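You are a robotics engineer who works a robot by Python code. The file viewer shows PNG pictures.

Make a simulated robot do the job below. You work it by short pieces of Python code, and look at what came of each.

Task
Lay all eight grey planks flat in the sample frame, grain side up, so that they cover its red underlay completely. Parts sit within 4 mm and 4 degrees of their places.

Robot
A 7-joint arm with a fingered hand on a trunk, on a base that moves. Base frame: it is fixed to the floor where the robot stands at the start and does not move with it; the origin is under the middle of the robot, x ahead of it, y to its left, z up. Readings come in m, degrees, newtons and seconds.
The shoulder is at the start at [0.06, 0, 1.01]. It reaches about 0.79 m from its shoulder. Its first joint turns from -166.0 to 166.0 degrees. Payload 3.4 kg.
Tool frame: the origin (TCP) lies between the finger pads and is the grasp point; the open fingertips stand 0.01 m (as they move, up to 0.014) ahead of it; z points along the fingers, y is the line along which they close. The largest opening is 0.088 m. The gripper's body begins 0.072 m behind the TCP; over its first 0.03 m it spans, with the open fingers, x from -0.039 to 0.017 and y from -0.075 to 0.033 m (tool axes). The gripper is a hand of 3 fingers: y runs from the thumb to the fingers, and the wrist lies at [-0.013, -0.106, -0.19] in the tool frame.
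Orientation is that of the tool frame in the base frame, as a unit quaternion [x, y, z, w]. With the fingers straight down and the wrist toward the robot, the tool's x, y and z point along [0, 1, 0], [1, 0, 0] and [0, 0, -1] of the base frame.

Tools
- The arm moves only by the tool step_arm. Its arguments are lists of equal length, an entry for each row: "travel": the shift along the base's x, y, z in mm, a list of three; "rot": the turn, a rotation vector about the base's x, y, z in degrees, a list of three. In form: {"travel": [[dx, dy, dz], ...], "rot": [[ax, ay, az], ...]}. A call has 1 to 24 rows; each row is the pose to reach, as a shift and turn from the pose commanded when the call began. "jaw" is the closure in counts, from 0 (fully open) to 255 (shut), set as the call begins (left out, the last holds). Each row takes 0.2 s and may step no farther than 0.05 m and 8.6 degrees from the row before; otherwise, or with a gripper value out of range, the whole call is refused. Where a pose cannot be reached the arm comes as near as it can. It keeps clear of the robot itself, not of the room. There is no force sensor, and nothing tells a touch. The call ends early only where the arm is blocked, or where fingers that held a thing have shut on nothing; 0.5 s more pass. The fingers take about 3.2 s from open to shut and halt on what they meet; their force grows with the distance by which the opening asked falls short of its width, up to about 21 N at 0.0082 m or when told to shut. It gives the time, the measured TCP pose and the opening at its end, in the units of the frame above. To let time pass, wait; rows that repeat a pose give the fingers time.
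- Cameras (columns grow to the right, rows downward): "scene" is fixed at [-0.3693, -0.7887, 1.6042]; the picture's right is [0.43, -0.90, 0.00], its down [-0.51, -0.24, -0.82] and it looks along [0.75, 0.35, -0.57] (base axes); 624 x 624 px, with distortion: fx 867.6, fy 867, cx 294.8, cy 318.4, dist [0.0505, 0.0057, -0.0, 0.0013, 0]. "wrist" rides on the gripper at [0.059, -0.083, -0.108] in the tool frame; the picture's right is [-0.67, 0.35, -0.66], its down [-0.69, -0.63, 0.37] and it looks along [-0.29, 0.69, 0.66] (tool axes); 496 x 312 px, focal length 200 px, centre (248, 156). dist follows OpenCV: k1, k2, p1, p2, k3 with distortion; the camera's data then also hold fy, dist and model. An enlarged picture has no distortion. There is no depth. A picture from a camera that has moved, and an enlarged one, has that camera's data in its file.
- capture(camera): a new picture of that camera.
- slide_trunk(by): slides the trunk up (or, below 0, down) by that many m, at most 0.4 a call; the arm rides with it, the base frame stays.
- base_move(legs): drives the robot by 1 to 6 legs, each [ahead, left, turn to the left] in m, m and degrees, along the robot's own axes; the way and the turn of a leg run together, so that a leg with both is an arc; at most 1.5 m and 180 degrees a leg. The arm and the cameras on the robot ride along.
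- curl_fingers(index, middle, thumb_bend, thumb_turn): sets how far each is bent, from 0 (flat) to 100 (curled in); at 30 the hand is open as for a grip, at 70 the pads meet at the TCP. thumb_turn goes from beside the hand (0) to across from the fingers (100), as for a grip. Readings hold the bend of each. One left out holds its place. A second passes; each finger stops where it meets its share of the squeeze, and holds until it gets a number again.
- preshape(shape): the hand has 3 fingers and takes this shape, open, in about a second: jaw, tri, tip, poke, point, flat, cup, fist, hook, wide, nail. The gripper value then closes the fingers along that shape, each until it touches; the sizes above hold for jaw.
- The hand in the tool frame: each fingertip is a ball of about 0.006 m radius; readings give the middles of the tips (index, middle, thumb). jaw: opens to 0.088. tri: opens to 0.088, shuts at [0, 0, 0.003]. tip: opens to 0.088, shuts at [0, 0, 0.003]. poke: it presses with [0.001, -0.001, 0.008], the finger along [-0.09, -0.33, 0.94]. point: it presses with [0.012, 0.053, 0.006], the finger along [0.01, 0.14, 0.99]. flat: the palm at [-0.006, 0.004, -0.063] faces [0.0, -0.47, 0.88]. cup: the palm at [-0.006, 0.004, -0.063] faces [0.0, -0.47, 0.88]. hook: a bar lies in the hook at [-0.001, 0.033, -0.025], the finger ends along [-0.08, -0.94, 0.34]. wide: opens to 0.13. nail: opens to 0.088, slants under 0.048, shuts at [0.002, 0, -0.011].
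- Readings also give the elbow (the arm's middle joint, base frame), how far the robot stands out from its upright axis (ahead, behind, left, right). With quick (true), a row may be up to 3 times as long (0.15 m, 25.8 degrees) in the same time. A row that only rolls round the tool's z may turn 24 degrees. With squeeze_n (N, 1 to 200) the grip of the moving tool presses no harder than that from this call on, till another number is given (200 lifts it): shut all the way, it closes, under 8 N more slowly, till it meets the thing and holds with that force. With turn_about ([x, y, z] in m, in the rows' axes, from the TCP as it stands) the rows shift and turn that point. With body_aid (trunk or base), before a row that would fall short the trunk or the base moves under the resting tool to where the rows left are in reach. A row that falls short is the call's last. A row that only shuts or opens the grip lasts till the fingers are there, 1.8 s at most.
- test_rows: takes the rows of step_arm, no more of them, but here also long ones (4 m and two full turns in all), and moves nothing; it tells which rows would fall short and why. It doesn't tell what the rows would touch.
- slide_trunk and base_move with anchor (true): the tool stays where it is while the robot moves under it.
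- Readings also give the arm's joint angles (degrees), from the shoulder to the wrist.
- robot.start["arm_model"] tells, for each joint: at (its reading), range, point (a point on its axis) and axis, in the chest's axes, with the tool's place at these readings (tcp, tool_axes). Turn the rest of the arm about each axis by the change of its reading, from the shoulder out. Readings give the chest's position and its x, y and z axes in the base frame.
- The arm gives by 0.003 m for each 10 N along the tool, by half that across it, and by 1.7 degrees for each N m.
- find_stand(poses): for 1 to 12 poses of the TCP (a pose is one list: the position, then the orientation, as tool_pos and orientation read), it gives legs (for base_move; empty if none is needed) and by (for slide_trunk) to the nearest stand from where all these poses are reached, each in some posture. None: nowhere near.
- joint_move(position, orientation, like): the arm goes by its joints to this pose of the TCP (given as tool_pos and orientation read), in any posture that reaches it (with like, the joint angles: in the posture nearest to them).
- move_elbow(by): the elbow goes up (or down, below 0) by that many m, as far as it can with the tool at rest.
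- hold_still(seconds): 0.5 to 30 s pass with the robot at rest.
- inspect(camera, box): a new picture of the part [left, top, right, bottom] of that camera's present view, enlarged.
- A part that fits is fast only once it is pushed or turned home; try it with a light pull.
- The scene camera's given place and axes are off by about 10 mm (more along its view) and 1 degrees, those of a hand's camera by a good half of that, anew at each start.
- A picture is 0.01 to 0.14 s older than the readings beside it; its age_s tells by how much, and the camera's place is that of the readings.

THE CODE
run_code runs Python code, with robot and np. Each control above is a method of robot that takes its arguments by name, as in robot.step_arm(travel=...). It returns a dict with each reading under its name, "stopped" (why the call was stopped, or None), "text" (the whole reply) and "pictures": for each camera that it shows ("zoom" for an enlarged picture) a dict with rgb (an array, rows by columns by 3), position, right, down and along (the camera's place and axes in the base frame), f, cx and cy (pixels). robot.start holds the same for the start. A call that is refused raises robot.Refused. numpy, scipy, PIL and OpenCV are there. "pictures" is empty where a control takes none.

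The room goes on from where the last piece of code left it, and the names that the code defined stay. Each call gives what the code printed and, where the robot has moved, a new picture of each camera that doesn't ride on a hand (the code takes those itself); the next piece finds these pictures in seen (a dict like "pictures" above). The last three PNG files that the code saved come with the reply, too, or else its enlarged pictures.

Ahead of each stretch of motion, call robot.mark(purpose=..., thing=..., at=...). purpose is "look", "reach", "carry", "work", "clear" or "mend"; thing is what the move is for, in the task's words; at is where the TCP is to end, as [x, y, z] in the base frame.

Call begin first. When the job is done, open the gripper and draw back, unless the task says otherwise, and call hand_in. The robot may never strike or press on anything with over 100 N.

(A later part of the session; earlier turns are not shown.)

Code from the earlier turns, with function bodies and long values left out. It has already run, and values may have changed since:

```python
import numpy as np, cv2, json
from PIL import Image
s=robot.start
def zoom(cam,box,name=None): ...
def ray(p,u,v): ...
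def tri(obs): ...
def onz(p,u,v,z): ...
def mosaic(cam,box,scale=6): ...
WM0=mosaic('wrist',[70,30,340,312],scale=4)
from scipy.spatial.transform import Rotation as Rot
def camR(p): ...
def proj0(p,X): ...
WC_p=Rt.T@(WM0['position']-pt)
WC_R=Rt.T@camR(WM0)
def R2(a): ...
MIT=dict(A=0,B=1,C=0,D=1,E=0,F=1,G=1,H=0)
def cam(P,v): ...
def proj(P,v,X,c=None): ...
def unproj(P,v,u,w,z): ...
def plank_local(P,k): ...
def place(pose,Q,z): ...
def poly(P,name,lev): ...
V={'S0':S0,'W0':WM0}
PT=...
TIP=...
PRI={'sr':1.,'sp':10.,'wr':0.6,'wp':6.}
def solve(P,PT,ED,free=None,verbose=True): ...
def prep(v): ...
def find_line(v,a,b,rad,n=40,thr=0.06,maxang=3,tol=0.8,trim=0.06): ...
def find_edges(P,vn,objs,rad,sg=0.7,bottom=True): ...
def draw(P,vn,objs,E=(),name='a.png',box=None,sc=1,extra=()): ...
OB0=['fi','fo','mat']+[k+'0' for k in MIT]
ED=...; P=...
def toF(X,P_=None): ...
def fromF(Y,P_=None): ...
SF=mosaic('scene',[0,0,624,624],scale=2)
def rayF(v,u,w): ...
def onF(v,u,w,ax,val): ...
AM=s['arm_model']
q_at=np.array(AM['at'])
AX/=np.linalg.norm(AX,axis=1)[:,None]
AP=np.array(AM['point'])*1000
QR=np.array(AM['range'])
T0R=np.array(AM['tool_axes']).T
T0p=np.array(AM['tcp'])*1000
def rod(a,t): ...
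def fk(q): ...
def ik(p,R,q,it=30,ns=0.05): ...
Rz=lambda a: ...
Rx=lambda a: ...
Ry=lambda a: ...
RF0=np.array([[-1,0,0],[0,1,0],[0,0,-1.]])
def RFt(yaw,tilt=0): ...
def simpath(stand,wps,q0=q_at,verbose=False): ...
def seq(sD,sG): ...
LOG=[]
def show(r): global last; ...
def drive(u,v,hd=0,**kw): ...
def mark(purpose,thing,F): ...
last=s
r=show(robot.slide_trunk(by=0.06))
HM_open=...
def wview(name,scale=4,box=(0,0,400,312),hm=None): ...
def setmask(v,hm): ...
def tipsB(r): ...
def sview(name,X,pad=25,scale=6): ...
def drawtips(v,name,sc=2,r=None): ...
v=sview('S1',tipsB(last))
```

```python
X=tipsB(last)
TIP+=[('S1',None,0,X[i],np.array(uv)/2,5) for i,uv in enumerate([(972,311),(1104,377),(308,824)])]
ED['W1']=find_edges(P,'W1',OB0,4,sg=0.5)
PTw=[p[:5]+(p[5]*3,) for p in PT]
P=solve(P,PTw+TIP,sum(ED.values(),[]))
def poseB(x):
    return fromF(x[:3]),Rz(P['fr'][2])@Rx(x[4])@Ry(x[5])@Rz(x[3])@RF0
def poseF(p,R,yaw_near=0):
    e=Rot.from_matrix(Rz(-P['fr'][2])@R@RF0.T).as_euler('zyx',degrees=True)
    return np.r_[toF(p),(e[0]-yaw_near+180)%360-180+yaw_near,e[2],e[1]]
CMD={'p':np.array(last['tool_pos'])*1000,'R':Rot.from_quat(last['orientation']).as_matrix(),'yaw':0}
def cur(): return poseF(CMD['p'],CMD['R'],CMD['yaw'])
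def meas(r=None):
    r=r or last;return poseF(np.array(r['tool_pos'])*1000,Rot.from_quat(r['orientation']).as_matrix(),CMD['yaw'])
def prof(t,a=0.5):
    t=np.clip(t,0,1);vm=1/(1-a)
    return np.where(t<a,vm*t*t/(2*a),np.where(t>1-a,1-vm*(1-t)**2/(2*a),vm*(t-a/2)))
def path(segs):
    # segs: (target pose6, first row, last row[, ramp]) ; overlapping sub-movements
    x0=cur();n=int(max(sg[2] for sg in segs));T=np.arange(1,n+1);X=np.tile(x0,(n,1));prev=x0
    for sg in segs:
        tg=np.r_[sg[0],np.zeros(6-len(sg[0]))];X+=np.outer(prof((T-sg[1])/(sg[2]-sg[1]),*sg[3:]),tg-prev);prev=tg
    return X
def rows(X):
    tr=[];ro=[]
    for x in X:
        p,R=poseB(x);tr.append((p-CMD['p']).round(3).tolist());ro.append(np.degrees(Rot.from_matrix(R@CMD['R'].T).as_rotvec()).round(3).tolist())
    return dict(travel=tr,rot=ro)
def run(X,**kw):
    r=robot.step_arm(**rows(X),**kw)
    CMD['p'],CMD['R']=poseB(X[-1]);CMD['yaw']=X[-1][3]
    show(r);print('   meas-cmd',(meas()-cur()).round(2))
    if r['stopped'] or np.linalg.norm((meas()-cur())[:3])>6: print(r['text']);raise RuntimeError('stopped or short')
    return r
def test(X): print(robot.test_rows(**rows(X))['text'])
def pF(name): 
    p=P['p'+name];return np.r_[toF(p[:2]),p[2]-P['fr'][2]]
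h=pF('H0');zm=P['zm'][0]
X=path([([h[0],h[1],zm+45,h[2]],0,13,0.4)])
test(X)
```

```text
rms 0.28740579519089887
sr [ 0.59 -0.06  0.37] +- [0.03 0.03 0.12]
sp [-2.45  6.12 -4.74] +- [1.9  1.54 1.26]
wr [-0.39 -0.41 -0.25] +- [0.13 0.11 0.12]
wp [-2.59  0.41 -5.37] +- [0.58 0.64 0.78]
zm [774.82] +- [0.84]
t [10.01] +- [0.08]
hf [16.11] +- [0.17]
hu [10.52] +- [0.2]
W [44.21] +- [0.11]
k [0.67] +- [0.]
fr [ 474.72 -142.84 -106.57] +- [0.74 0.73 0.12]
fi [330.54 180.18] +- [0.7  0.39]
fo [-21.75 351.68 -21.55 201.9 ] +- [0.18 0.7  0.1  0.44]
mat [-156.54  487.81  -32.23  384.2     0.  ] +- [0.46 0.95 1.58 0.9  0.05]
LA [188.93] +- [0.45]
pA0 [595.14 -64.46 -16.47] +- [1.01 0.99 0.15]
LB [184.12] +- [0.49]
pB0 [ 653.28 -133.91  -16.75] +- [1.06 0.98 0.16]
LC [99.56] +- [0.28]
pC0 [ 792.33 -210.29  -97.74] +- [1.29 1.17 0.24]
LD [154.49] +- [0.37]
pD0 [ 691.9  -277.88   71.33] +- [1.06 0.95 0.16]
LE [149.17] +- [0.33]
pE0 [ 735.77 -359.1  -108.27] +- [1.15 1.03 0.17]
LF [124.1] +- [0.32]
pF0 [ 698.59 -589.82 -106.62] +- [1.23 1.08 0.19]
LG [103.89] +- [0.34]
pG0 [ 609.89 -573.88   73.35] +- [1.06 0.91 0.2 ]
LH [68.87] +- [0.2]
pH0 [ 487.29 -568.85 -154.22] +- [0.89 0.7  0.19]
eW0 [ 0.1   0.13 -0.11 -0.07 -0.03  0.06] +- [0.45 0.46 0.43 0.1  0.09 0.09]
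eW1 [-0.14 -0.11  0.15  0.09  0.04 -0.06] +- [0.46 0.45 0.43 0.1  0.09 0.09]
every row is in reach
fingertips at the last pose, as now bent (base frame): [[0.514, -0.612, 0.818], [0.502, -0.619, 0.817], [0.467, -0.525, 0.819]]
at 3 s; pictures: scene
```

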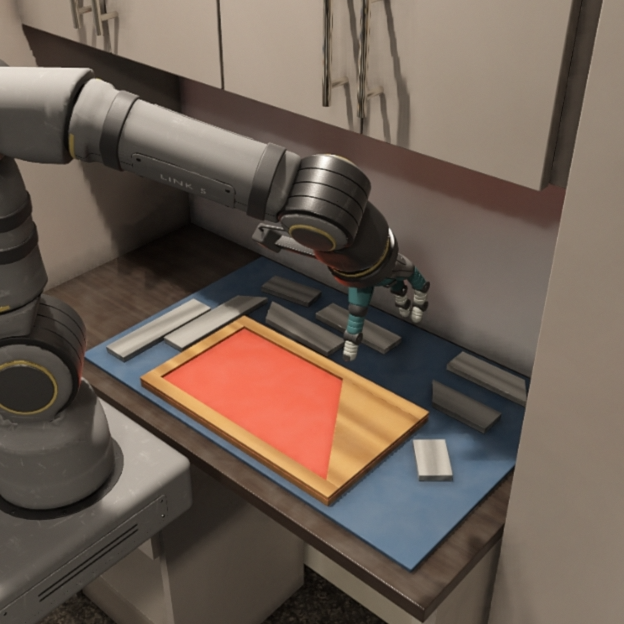

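```python
X=path([([h[0],h[1],zm+35,h[2]],0,13,0.4)])
run(X,jaw=85)
v=wview('W2');draw(P,'W2',OB0,name='a.png',sc=0.75)
v=sview('S2',tipsB(last));drawtips(v,'b.png',sc=1.5)
print(last['fingertips'])
```

```text
t 6.4 stop None F [404.6 135.1 810.5] yaw,ry,rx [-47.67   0.14  -0.21] w 0.0589 q [23.1, 38.9, -3.0, 111.0, 69.9, -12.2, -50.4] chest 1.0699
   tips [[427.6, 161.9, 807.4], [436.7, 152.4, 807.6], [378.0, 110.7, 808.0]] [44.0, 44.0, 43.0, 99.0]
   meas-cmd [-0.09  1.55  0.68 -0.01 -0.21  0.14]
mount [  59.35  -82.03 -107.71] [ 0.07 -0.06 -0.04]
tips px [[706.0, 226.0], [722.0, 286.0], [232.0, 247.0]]
[[0.0044, 0.0351, 0.0029], [-0.0088, 0.0354, 0.0028], [0.0, -0.0361, 0.0027]]
at 6 s; pictures: scene, a.png, b.png
```

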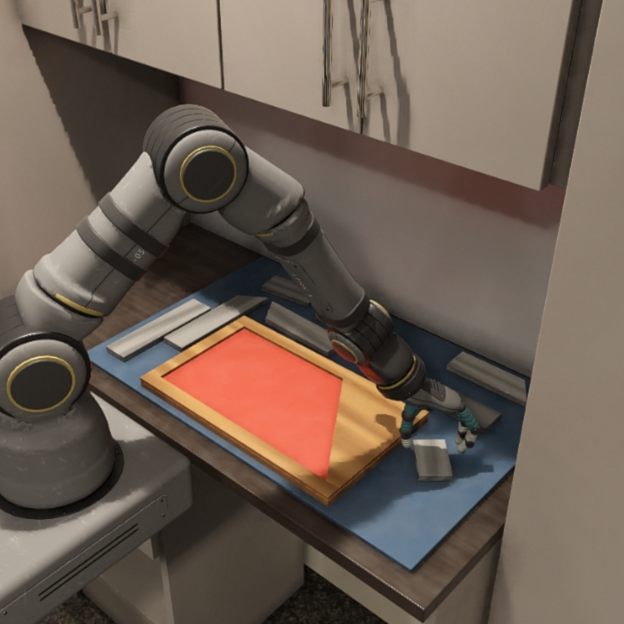

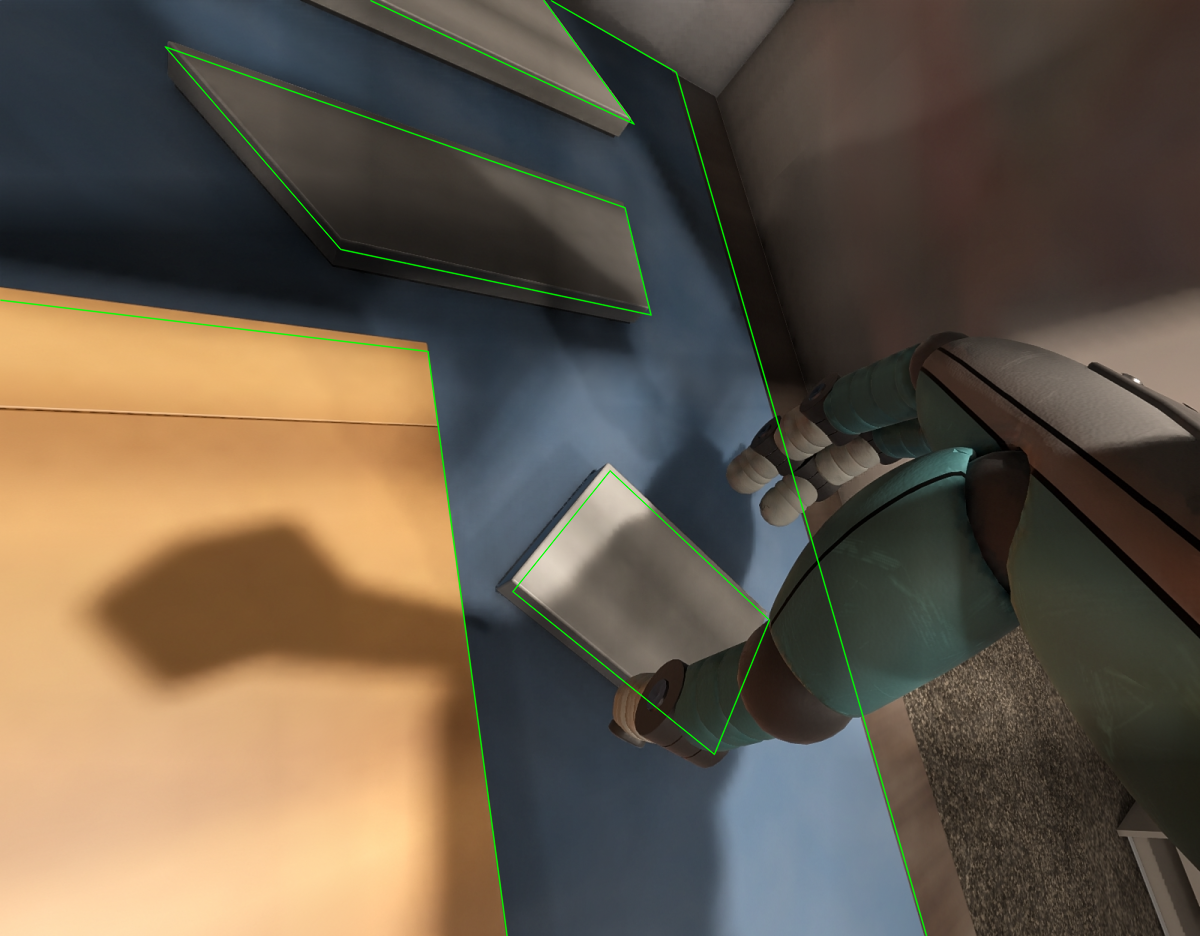

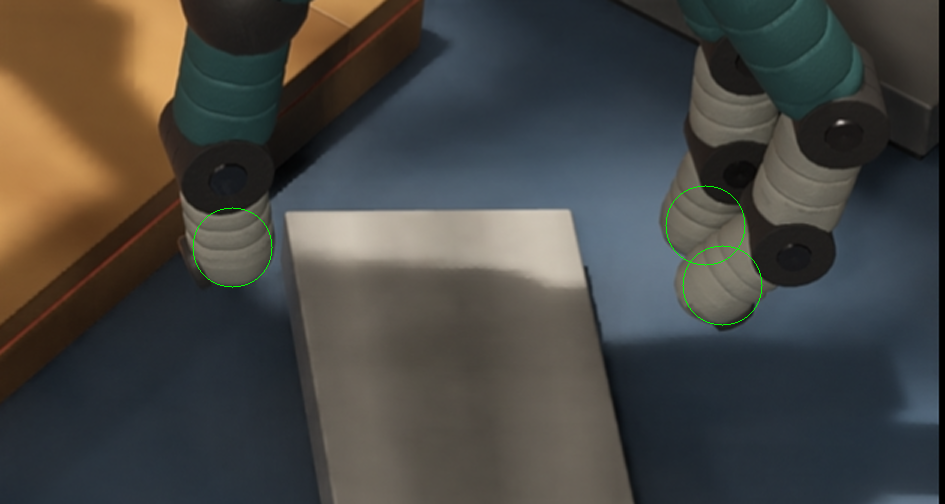

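```python
HM_mid=np.array([(712,470),(745,430),(810,375),(905,338),(950,325),(1100,355),(1340,480),(1420,430),(1488,415),(1488,936),(1200,936),(1195,880),(1090,750),(1015,635),(860,725),(810,752),(765,748),(715,775),(660,760),(625,752),(600,725),(612,675),(660,640),(715,640),(760,605),(790,550),(745,535)])/3
HM_open=np.array([(738,440),(760,405),(820,372),(905,338),(950,325),(1100,355),(1340,480),(1420,430),(1488,415),(1488,936),(1200,936),(1195,880),(1090,750),(1015,635),(850,712),(800,738),(770,735),(720,775),(700,800),(665,795),(620,832),(570,815),(573,760),(620,715),(650,672),(700,640),(760,600),(800,520),(770,495)])/3
setmask(V['W2'],HM_mid)
def facing(P,vn,o,i):
    top=poly(P,o,1);e=top[(i+1)%4]-top[i];return np.array([e[1],-e[0],0])*(-1 if o=='fi' else 1)@(cam(P,V[vn])[1]-top[i])>0
def register(vn,objs,rad=20,verbose=True):
    global P
    E=[e for e in find_edges(P,vn,objs,rad,sg=0.7,bottom=False) if not facing(P,vn,e[1],e[3]) and e[1]!='mat']
    k='e'+vn;old=PRI[k];PRI[k]=old*3
    P=solve(P,[],E,free=[k],verbose=False)
    for rr in(6,4):
        E=find_edges(P,vn,objs,rr,sg=0.7);P=solve(P,[],E,free=[k],verbose=verbose and rr==4)
    PRI[k]=old;ED[vn]=E
register('W2',OB0)
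X=tipsB(last)
TIP+=[('S2',None,0,X[i],np.array(uv)/1.5,5) for i,uv in enumerate([(702,219),(717,284),(230,246)])]
P=solve(P,PTw+TIP,sum(ED.values(),[]))
draw(P,'W2',OB0,ED['W2'],name='a.png',sc=0.75)
print(cur(),meas(),pF('H0'))
```

```text
rms 0.3200891135489511
eW2 [-2.74  1.26  1.02 -0.09  0.14 -0.07] +- [0.07 0.08 0.15 0.05 0.04 0.03]
rms 0.2879190281583125
sr [ 0.55 -0.08  0.36] +- [0.03 0.03 0.09]
sp [-4.95  5.25 -2.89] +- [1.23 1.39 0.95]
wr [-0.36 -0.34 -0.25] +- [0.1  0.09 0.1 ]
wp [-2.93 -0.17 -5.32] +- [0.58 0.51 0.64]
zm [773.8] +- [0.67]
t [10.04] +- [0.07]
hf [16.13] +- [0.14]
hu [10.52] +- [0.18]
W [44.37] +- [0.09]
k [0.67] +- [0.]
fr [ 475.44 -142.42 -106.56] +- [0.63 0.62 0.09]
fi [331.56 180.81] +- [0.54 0.3 ]
fo [-21.79 352.64 -21.62 202.52] +- [0.17 0.52 0.1  0.33]
mat [-156.82  489.05  -32.43  385.49    0.07] +- [0.37 0.71 1.61 0.68 0.05]
LA [189.61] +- [0.35]
pA0 [596.18 -63.84 -16.44] +- [0.8  0.81 0.13]
LB [184.8] +- [0.41]
pB0 [ 654.56 -133.46  -16.71] +- [0.82 0.8  0.14]
LC [99.86] +- [0.23]
pC0 [ 794.19 -210.04  -97.71] +- [0.98 0.91 0.23]
LD [154.94] +- [0.3]
pD0 [ 693.41 -277.84   71.35] +- [0.82 0.73 0.14]
LE [149.63] +- [0.26]
pE0 [ 737.51 -359.31 -108.24] +- [0.89 0.74 0.16]
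LF [124.6] +- [0.26]
pF0 [ 700.31 -590.84 -106.63] +- [0.97 0.68 0.16]
LG [104.41] +- [0.22]
pG0 [ 611.33 -574.82   73.37] +- [0.84 0.55 0.14]
LH [69.12] +- [0.16]
pH0 [ 488.18 -569.72 -154.25] +- [0.69 0.42 0.15]
eW0 [ 0.43  0.53 -0.35 -0.02 -0.01  0.1 ] +- [0.43 0.52 0.41 0.08 0.08 0.08]
eW1 [ 0.22 -0.09  0.15  0.09  0.03 -0.06] +- [0.45 0.43 0.41 0.08 0.08 0.08]
eW2 [-1.22  0.41  0.21 -0.04  0.04 -0.02] +- [0.65 0.49 0.42 0.09 0.08 0.08]
[405.3498 132.9247 809.8161 -47.6547  -0.       0.    ] [405.258  134.4775 810.5    -47.6693  -0.2124   0.1432] [405.9372 134.0296 -47.6843]
at 6 s; pictures: a.png
```

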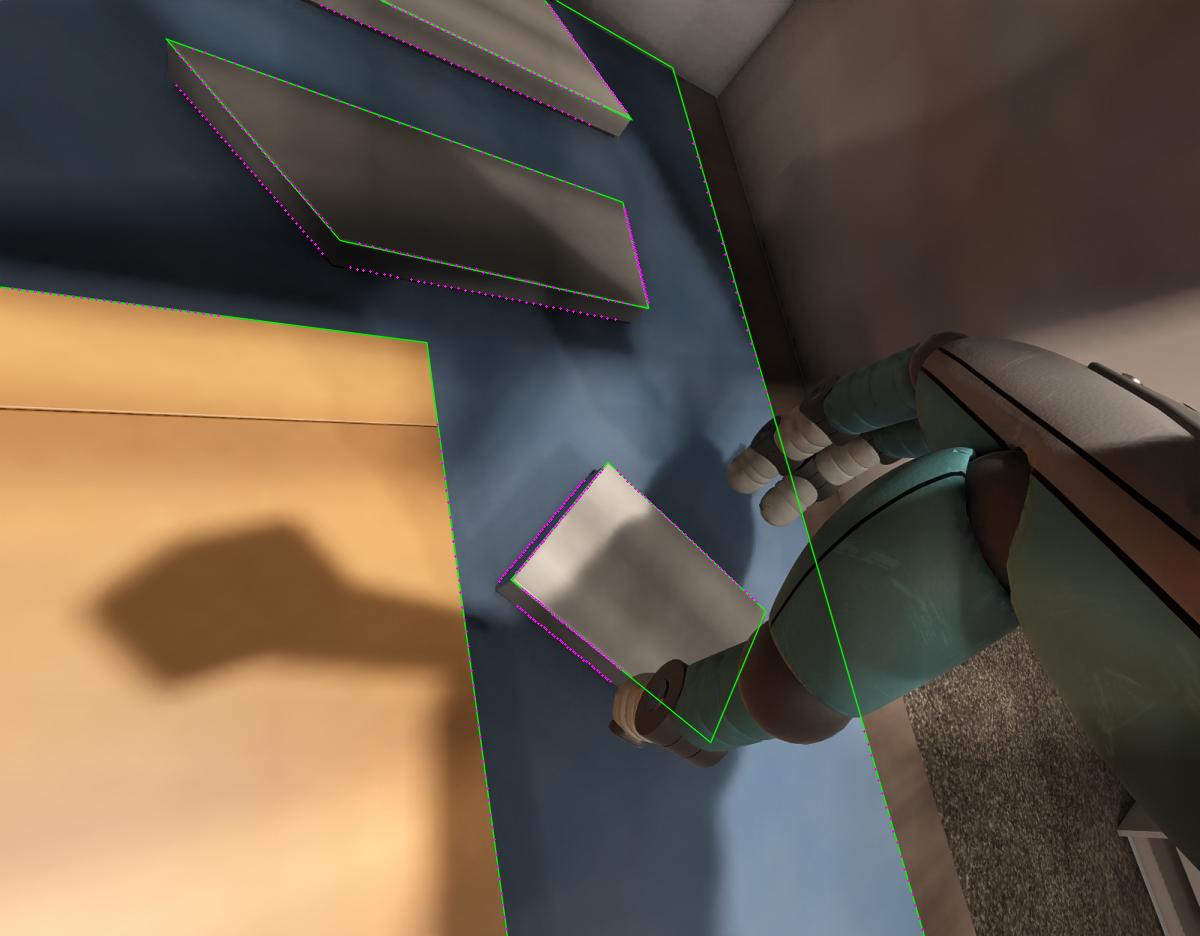

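```python
def toolview(vn):
    v=V[vn];V[vn+'t']=dict(cam='wrist',name=vn+'t',position=WC_p,right=WC_R[:,0],down=WC_R[:,1],along=WC_R[:,2],f=v['f'],cx=v['cx'],cy=v['cy'],rgb=v['rgb']);return vn+'t'
TIP=[t for t in TIP if t[0]!='W0']
TIP+=[(toolview('W0'),None,0,np.array(s['fingertips'][i])*1000,np.array(uv),4) for i,uv in enumerate([(741.5,469),(781,513),(538.5,914)])]
TIP+=[(toolview('W2'),None,0,np.array(last['fingertips'][i])*1000,np.array(uv)/0.75,3) for i,uv in enumerate([(750,470),(783,503)])]
P=solve(P,PTw+TIP,sum(ED.values(),[]),verbose=False);print(P['wp'],P['wr'],P['zm'])
def vispose(vn):
    v=V[vn];Rtool=camR(v)@WC_R.T;e=P['e'+vn];tcp=np.array(v['position'])*1000-Rtool@WC_p*1000
    return tcp+e[:3],Rot.from_rotvec(np.radians(e[3:])).as_matrix()@Rtool
def visF(vn): return poseF(*vispose(vn),CMD['yaw'])
b=visF('W2')-cur();print('vis-cmd',b.round(2))
h=pF('H0');zm=P['zm'][0]
tg=np.array([h[0],h[1],zm+10,h[2],0,0]);tg[:3]-=b[:3]
run(path([(tg,0,4)]))
v=sview('S3',tipsB(last));drawtips(v,'b.png',sc=2)
v=wview('W3',hm=HM_mid);register('W3',OB0);print(visF('W3').round(2),zm)
draw(P,'W3',OB0,name='a.png',box=(500,400,1200,1100),sc=1.5)
```

```text
[-2.6376  0.0087 -4.6522] [-0.339  -0.3482 -0.2742] [773.1039]
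vis-cmd [-0.22  1.71  1.71  0.   -0.33  0.1 ]
t 7.9 stop None F [407.3 133.5 782.8] yaw,ry,rx [-47.7   -0.01  -0.26] w 0.0589 q [27.8, 44.0, 2.1, 109.4, 59.1, -16.0, -41.8] chest 1.0699
   tips [[430.3, 160.4, 779.8], [439.4, 150.8, 779.9], [380.6, 109.2, 780.2]] [44.0, 44.0, 43.0, 99.0]
   meas-cmd [ 0.94  1.12  1.4  -0.01 -0.26 -0.01]
tips px [[928.0, 308.0], [950.0, 388.0], [306.0, 337.0]]
mount [  57.88  -82.79 -106.87] [ 0.09  0.06 -0.04]
rms 0.29067121167781096
eW3 [ 0.23  1.08  0.52 -0.05  0.09 -0.02] +- [0.07 0.08 0.12 0.04 0.04 0.03]
[406.63 133.37 783.09 -47.68  -0.34   0.03] 773.1038521596645
at 8 s; pictures: scene, b.png, a.png
```

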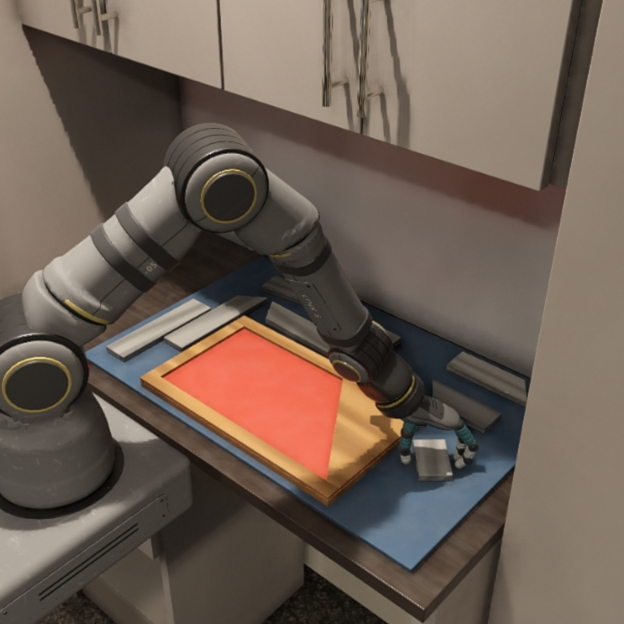

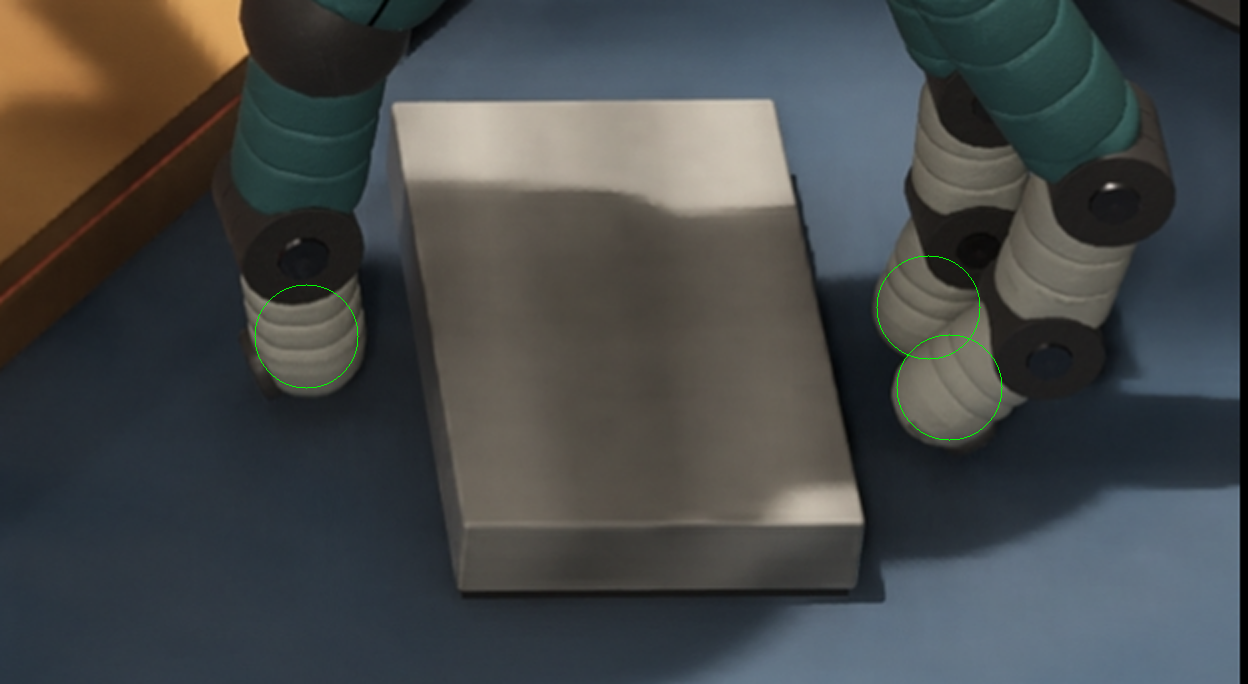

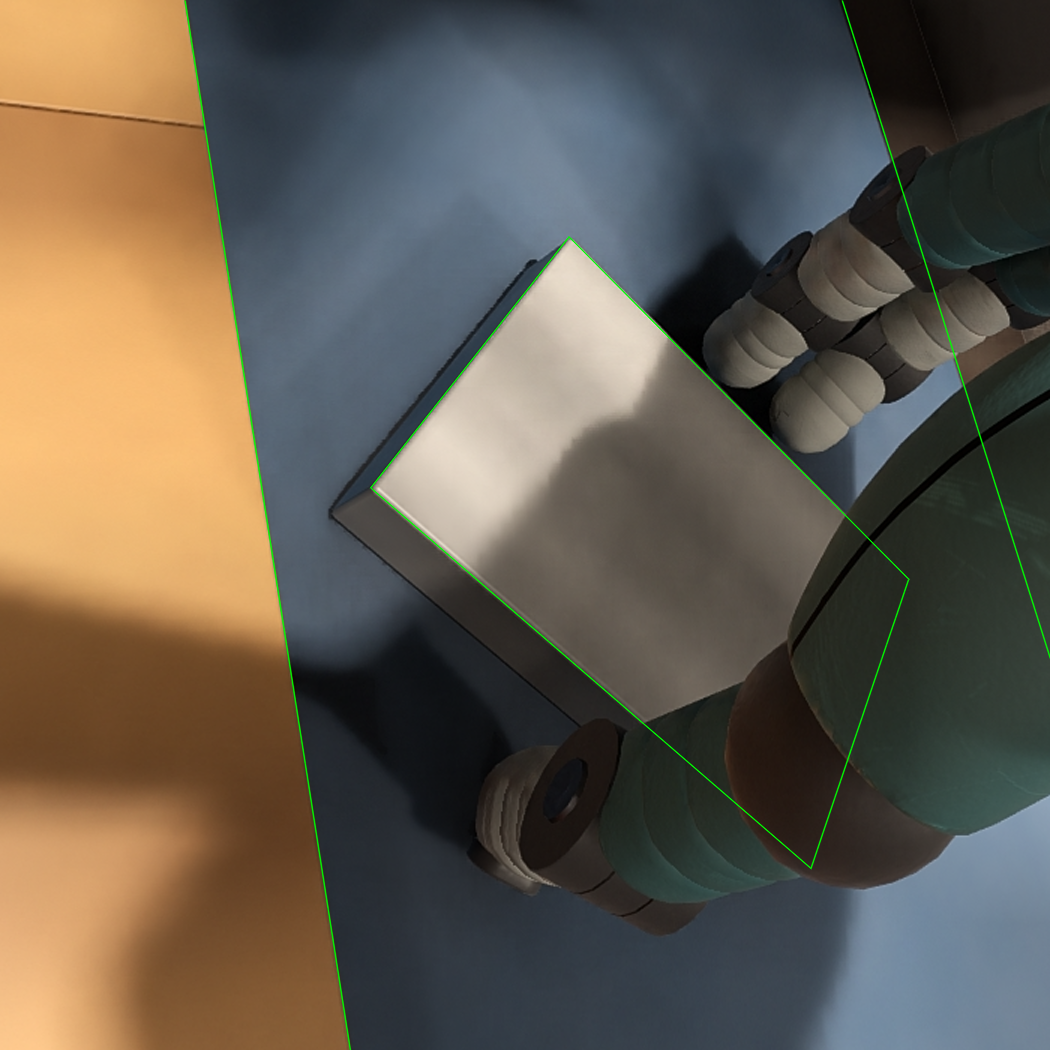

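```python
X=tipsB(last)
TIP+=[('S3',None,0,X[i],np.array(uv)/2,5) for i,uv in enumerate([(927,311),(948,392),(307,339)])]
run(cur()[None],jaw=255,squeeze_n=12)
print(last['fingertips'])
v=sview('S4',tipsB(last),pad=35);drawtips(v,'b.png',sc=2)
v=wview('W4',hm=HM_mid);register('W4',['fo','G0','F0','mat']);print(visF('W4').round(2),zm)
draw(P,'W4',OB0,name='a.png',box=(600,450,1250,1100),sc=2)
```

```text
t 9.4 stop None F [407.1 133.1 782.8] yaw,ry,rx [-47.7    0.14  -0.21] w 0.039 q [27.9, 43.9, 2.1, 109.5, 59.0, -16.1, -41.6] chest 1.0699
   tips [[421.6, 152.7, 779.8], [431.0, 142.7, 779.2], [386.4, 113.8, 779.9]] [53.0, 53.0, 52.0, 100.0]
   meas-cmd [ 0.76  0.65  1.4  -0.01 -0.21  0.14]
[[0.0048, 0.0239, 0.0029], [-0.0089, 0.0242, 0.0035], [-0.0003, -0.0282, 0.003]]
tips px [[874.0, 427.0], [894.0, 515.0], [420.0, 461.0]]
mount [  58.13  -82.95 -106.6 ] [ 0.01 -0.06 -0.04]
rms 0.2896449695487351
eW4 [ 0.31  0.91  0.48 -0.09  0.11 -0.01] +- [0.24 0.22 0.24 0.09 0.04 0.03]
[406.57 133.03 783.03 -47.68  -0.34  -0.01] 773.1038521596645
at 9 s; pictures: scene, b.png, a.png
```

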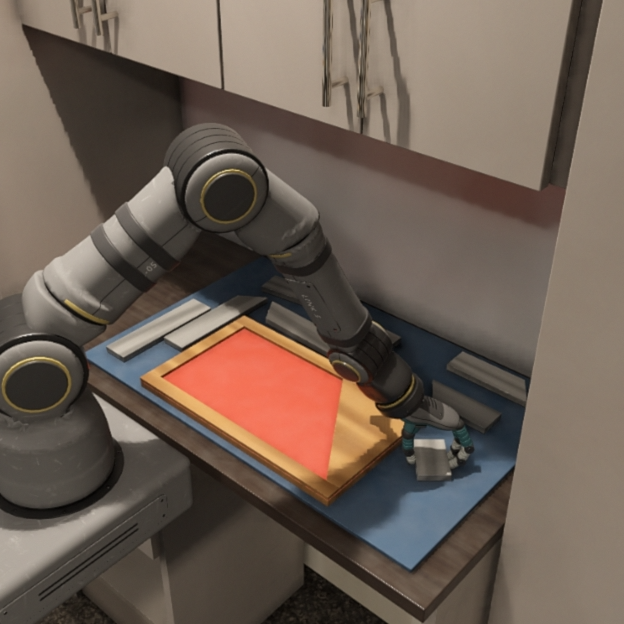

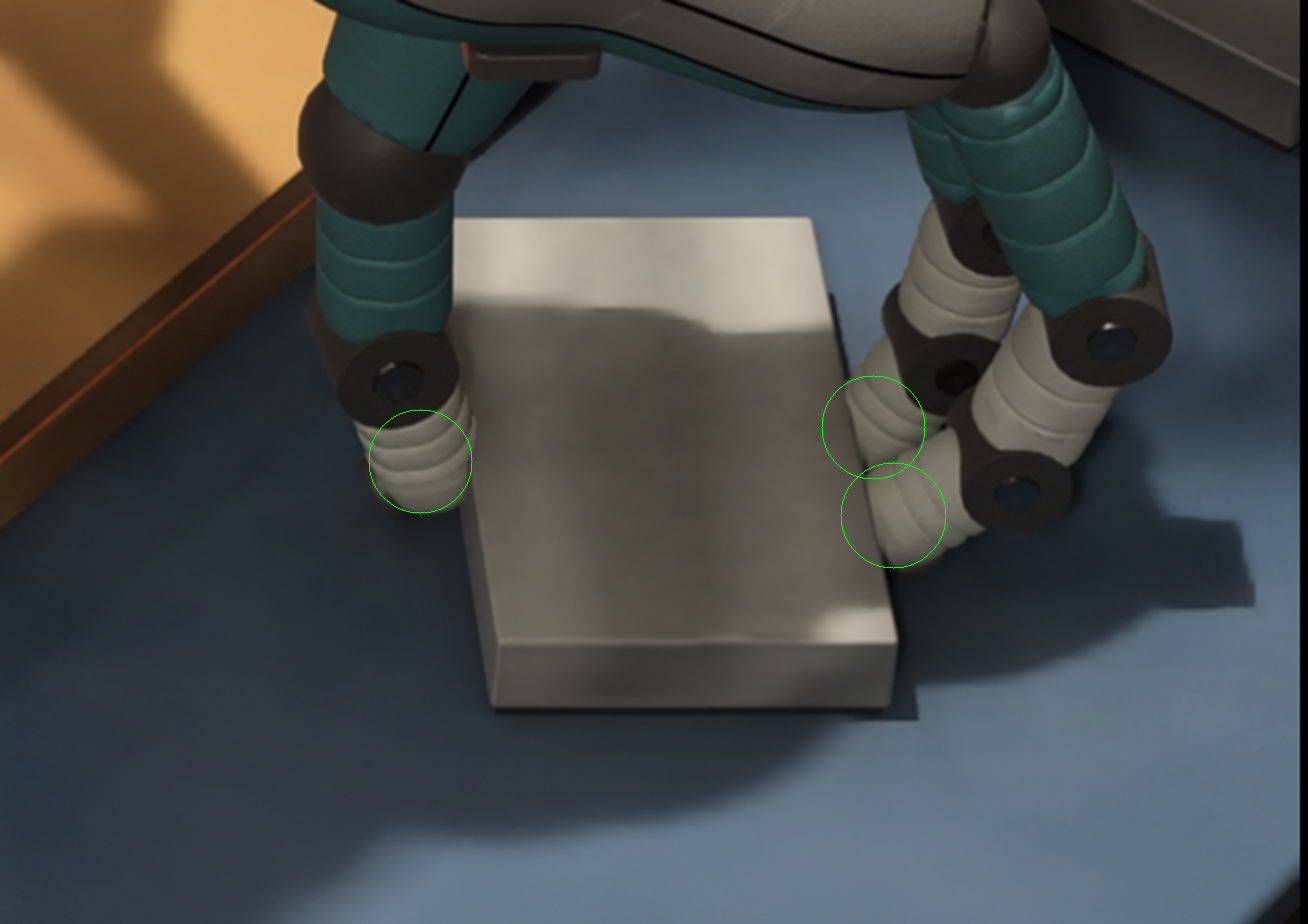

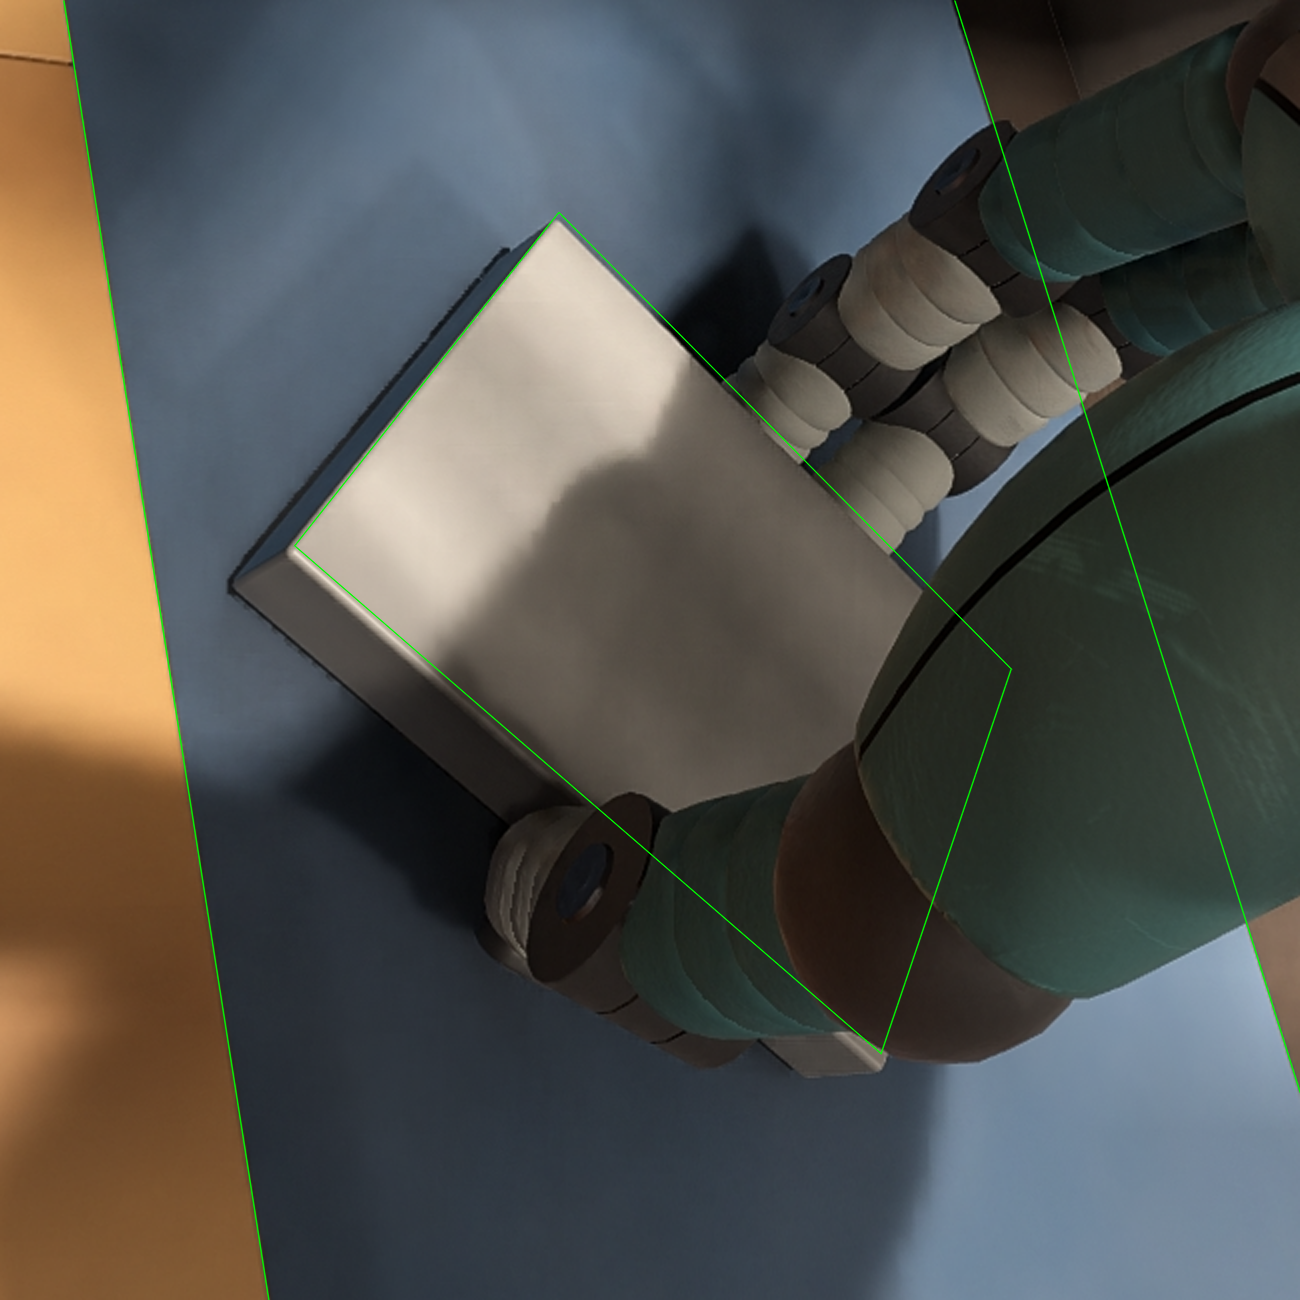

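```python
pv,Rv=vispose('W4');Rc,oc=cam(P,V['S4'])
for nm,uv,xx in[('mDIP',(1017,492),-17),('mPIP',(1112,342),-20),('iDIP',(955,378),0),('tIP',(398,382),-8)]:
    v=V['S4'];d=Rv.T@Rc@np.array([(uv[0]/2-v['cx'])/v['f'],(uv[1]/2-v['cy'])/v['f'],1]);o=Rv.T@(oc-pv);print(nm,(o+d*(xx-o[0])/d[0]).round(1))
_poly=poly
def poly(P,name,lev):
    if name[0] in MIT and len(P['p'+name])==6:
        p=P['p'+name];Q=np.c_[plank_local(P,name[0]),np.full(4,P['t'][0]*(lev-0.5))]
        return Q@(Rz(p[2])@Rx(p[4])@Ry(p[5])).T+[p[0],p[1],p[3]]
    return _poly(P,name,lev)
def to6(c,R):
    e=Rot.from_matrix(R).as_euler('ZXY',degrees=True);return np.array([c[0],c[1],e[0],c[2],e[1],e[2]])
def from6(p): return np.array([p[0],p[1],p[3]]),Rz(p[2])@Rx(p[4])@Ry(p[5])
def fitobj(name,vns,rads=(14,6,4),verbose=True):
    global P
    for i,rr in enumerate(rads):
        E=sum([find_edges(P,vn,[name],rr,sg=0.7) for vn in vns],[])
        P=solve(P,[],E,free=['p'+name],verbose=verbose and i==len(rads)-1)
    return E
PRI0={}
HM_shut=np.array([(720,480),(745,435),(810,375),(905,338),(950,325),(1100,355),(1340,480),(1420,430),(1488,415),(1488,936),(1200,936),(1195,880),(1090,750),(1015,635),(860,720),(810,745),(740,738),(715,746),(660,722),(620,695),(624,652),(660,630),(720,628),(760,605),(790,555),(745,525)])/3
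setmask(V['W4'],HM_shut)
P['pHg']=np.r_[P['pH0'],zm+5,0,0]
E=fitobj('Hg',['W4','S4'],rads=(7,4))
def inhand(name,vn):
    c,R=from6(P['p'+name]);pv,Rv=vispose(vn);G=(Rv.T@(c-pv),Rv.T@R);print('in hand',G[0].round(2),Rot.from_matrix(RF0@G[1]).as_euler('zyx',degrees=True).round(2));return G
GR=inhand('Hg','W4')
zu=zm+P['hu'][0];Wp=P['W'][0];FW=P['fi'][1]
b=visF('W4')-cur();x0=cur()
tg=np.array([P['LH'][0]/2+2,FW-Wp/2-24,zu+10+9,0,0,0]);tg[:3]-=b[:3]
mark('carry','shortest square-ended grey plank',tg[:3]-[0,0,8])
up=x0+[0,0,42,0,0,0];ov=tg.copy();ov[2]=up[2]
X=path([(up,0,4),(ov,2,15,0.35),(tg,12,17)])
run(X)
```

```text
mDIP [-17.   36.1  -7. ]
mPIP [-20.   43.5 -32.1]
iDIP [ 0.  31.7 -8.5]
tIP [ -8.  -32.5 -15.7]
rms 0.2832058384554036
pHg [ 488.44 -568.26 -154.56  778.3    -0.01    0.47] +- [0.06 0.06 0.13 0.08 0.19 0.14]
in hand [ 1.45 -0.86  4.73] [-0.35  0.73  0.22]
t 13.9 stop None F [ 34.9 135.4 801.8] yaw,ry,rx [-0.14 -0.09 -0.07] w 0.0381 q [-2.8, 37.9, 20.1, 120.2, 58.2, -25.1, -47.8] chest 1.0694
   tips [[30.2, 159.3, 798.9], [45.0, 159.5, 797.6], [34.6, 107.2, 799.9]] [54.0, 53.0, 52.0, 100.0]
   meas-cmd [-1.41  1.35  0.81 -0.14 -0.07 -0.09]
at 14 s; pictures: scene
```

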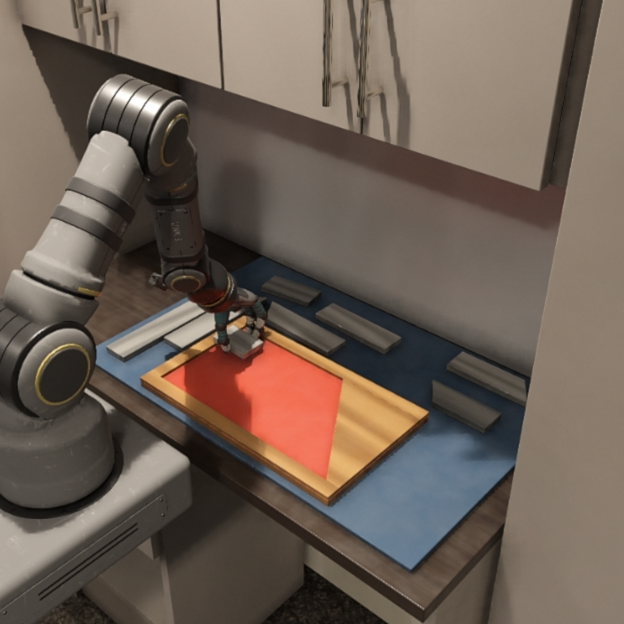

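```python
def cornersF(name): 
    print(name,'top',toF(poly(P,name,1)).round(1).tolist(),'yaw',round((P['p'+name][2]-P['fr'][2]+90)%180-90,2),'| bottom z over underlay',(poly(P,name,0)[:,2]-P['zm'][0]-P['hu'][0]).round(1))
def held(name,vn,G):
    pv,Rv=vispose(vn);P['p'+name]=to6(pv+Rv@G[0],Rv@G[1])
v=wview('W5',hm=HM_shut);register('W5',['fo','fi','A0','B0','C0','D0','E0','mat'],rad=14)
print('vis-cmd',(visF('W5')-cur()).round(2))
held('Hh','W5',GR)
sview('S5',np.r_[poly(P,'Hh',1),tipsB(last)],pad=25)
E=fitobj('Hh',['W5','S5'],rads=(8,4));GR=inhand('Hh','W5');cornersF('Hh')
draw(P,'W5',['Hh','fi'],E+ED['W5'],name='a.png',sc=0.8);draw(P,'S5',['Hh','fi'],E,name='b.png',sc=1.3)
```

```text
mount [  59.07  -81.86 -107.4 ] [-0.01 -0.09  0.12]
rms 0.2654721011370792
eW5 [-0.6   0.26 -0.16  0.16 -0.14  0.06] +- [0.04 0.03 0.05 0.02 0.02 0.02]
vis-cmd [-1.81  1.94  1.25 -0.19  0.03  0.01]
rms 0.14753451838337875
pHh [ 595.06 -212.47 -107.25  797.95    0.02    1.12] +- [0.1  0.06 0.17 0.1  0.17 0.16]
in hand [ 1.01 -1.58  4.29] [-0.52  1.11  0.  ]
Hh top [[-1.2, 112.7, 803.6], [67.9, 111.8, 802.3], [68.5, 156.2, 802.3], [-0.7, 157.1, 803.7]] yaw -0.71 | bottom z over underlay [10.   8.6  8.6 10. ]
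at 14 s; pictures: a.png, b.png
```

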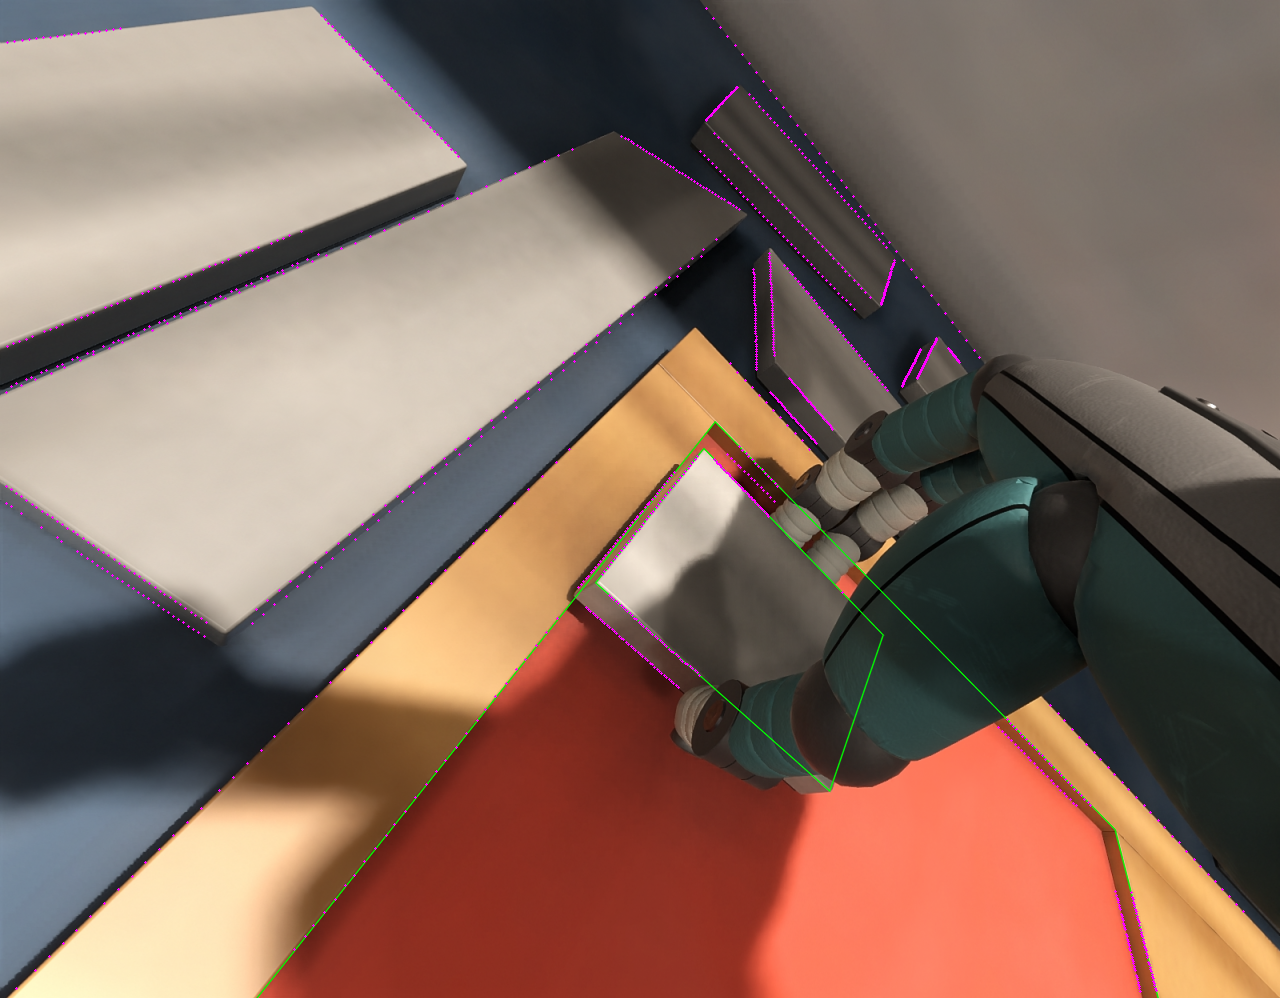

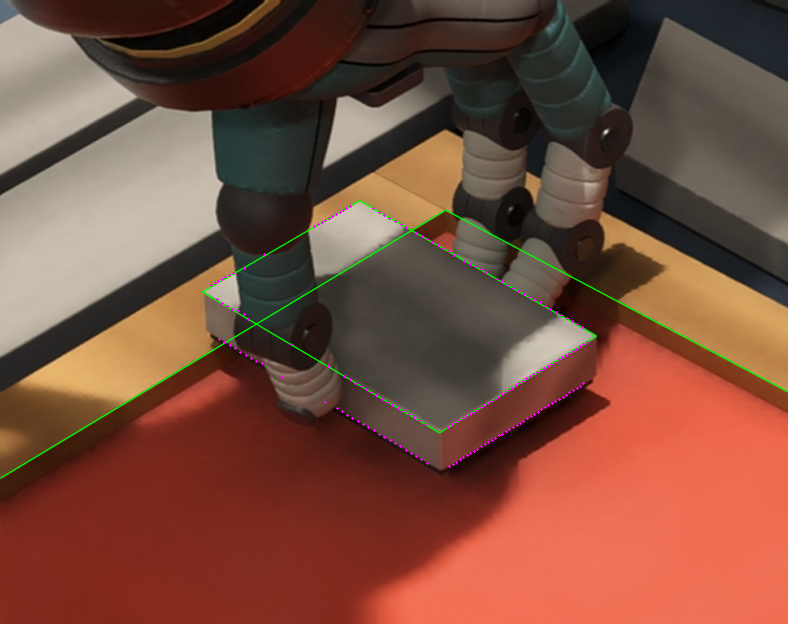

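```python
def crop(vn,box,name,sc=3,gam=0.7):
    im=V[vn]['rgb'][box[1]:box[3],box[0]:box[2]];im=(255*(im/255.)**gam).astype(np.uint8)
    Image.fromarray(cv2.resize(im,None,fx=sc,fy=sc,interpolation=cv2.INTER_CUBIC)).save(name)
crop('W5',(660,500,1100,1000),'a.png',2.2);crop('S5',(130,130,500,400),'b.png',3)
```

```text
at 14 s; pictures: a.png, b.png
```

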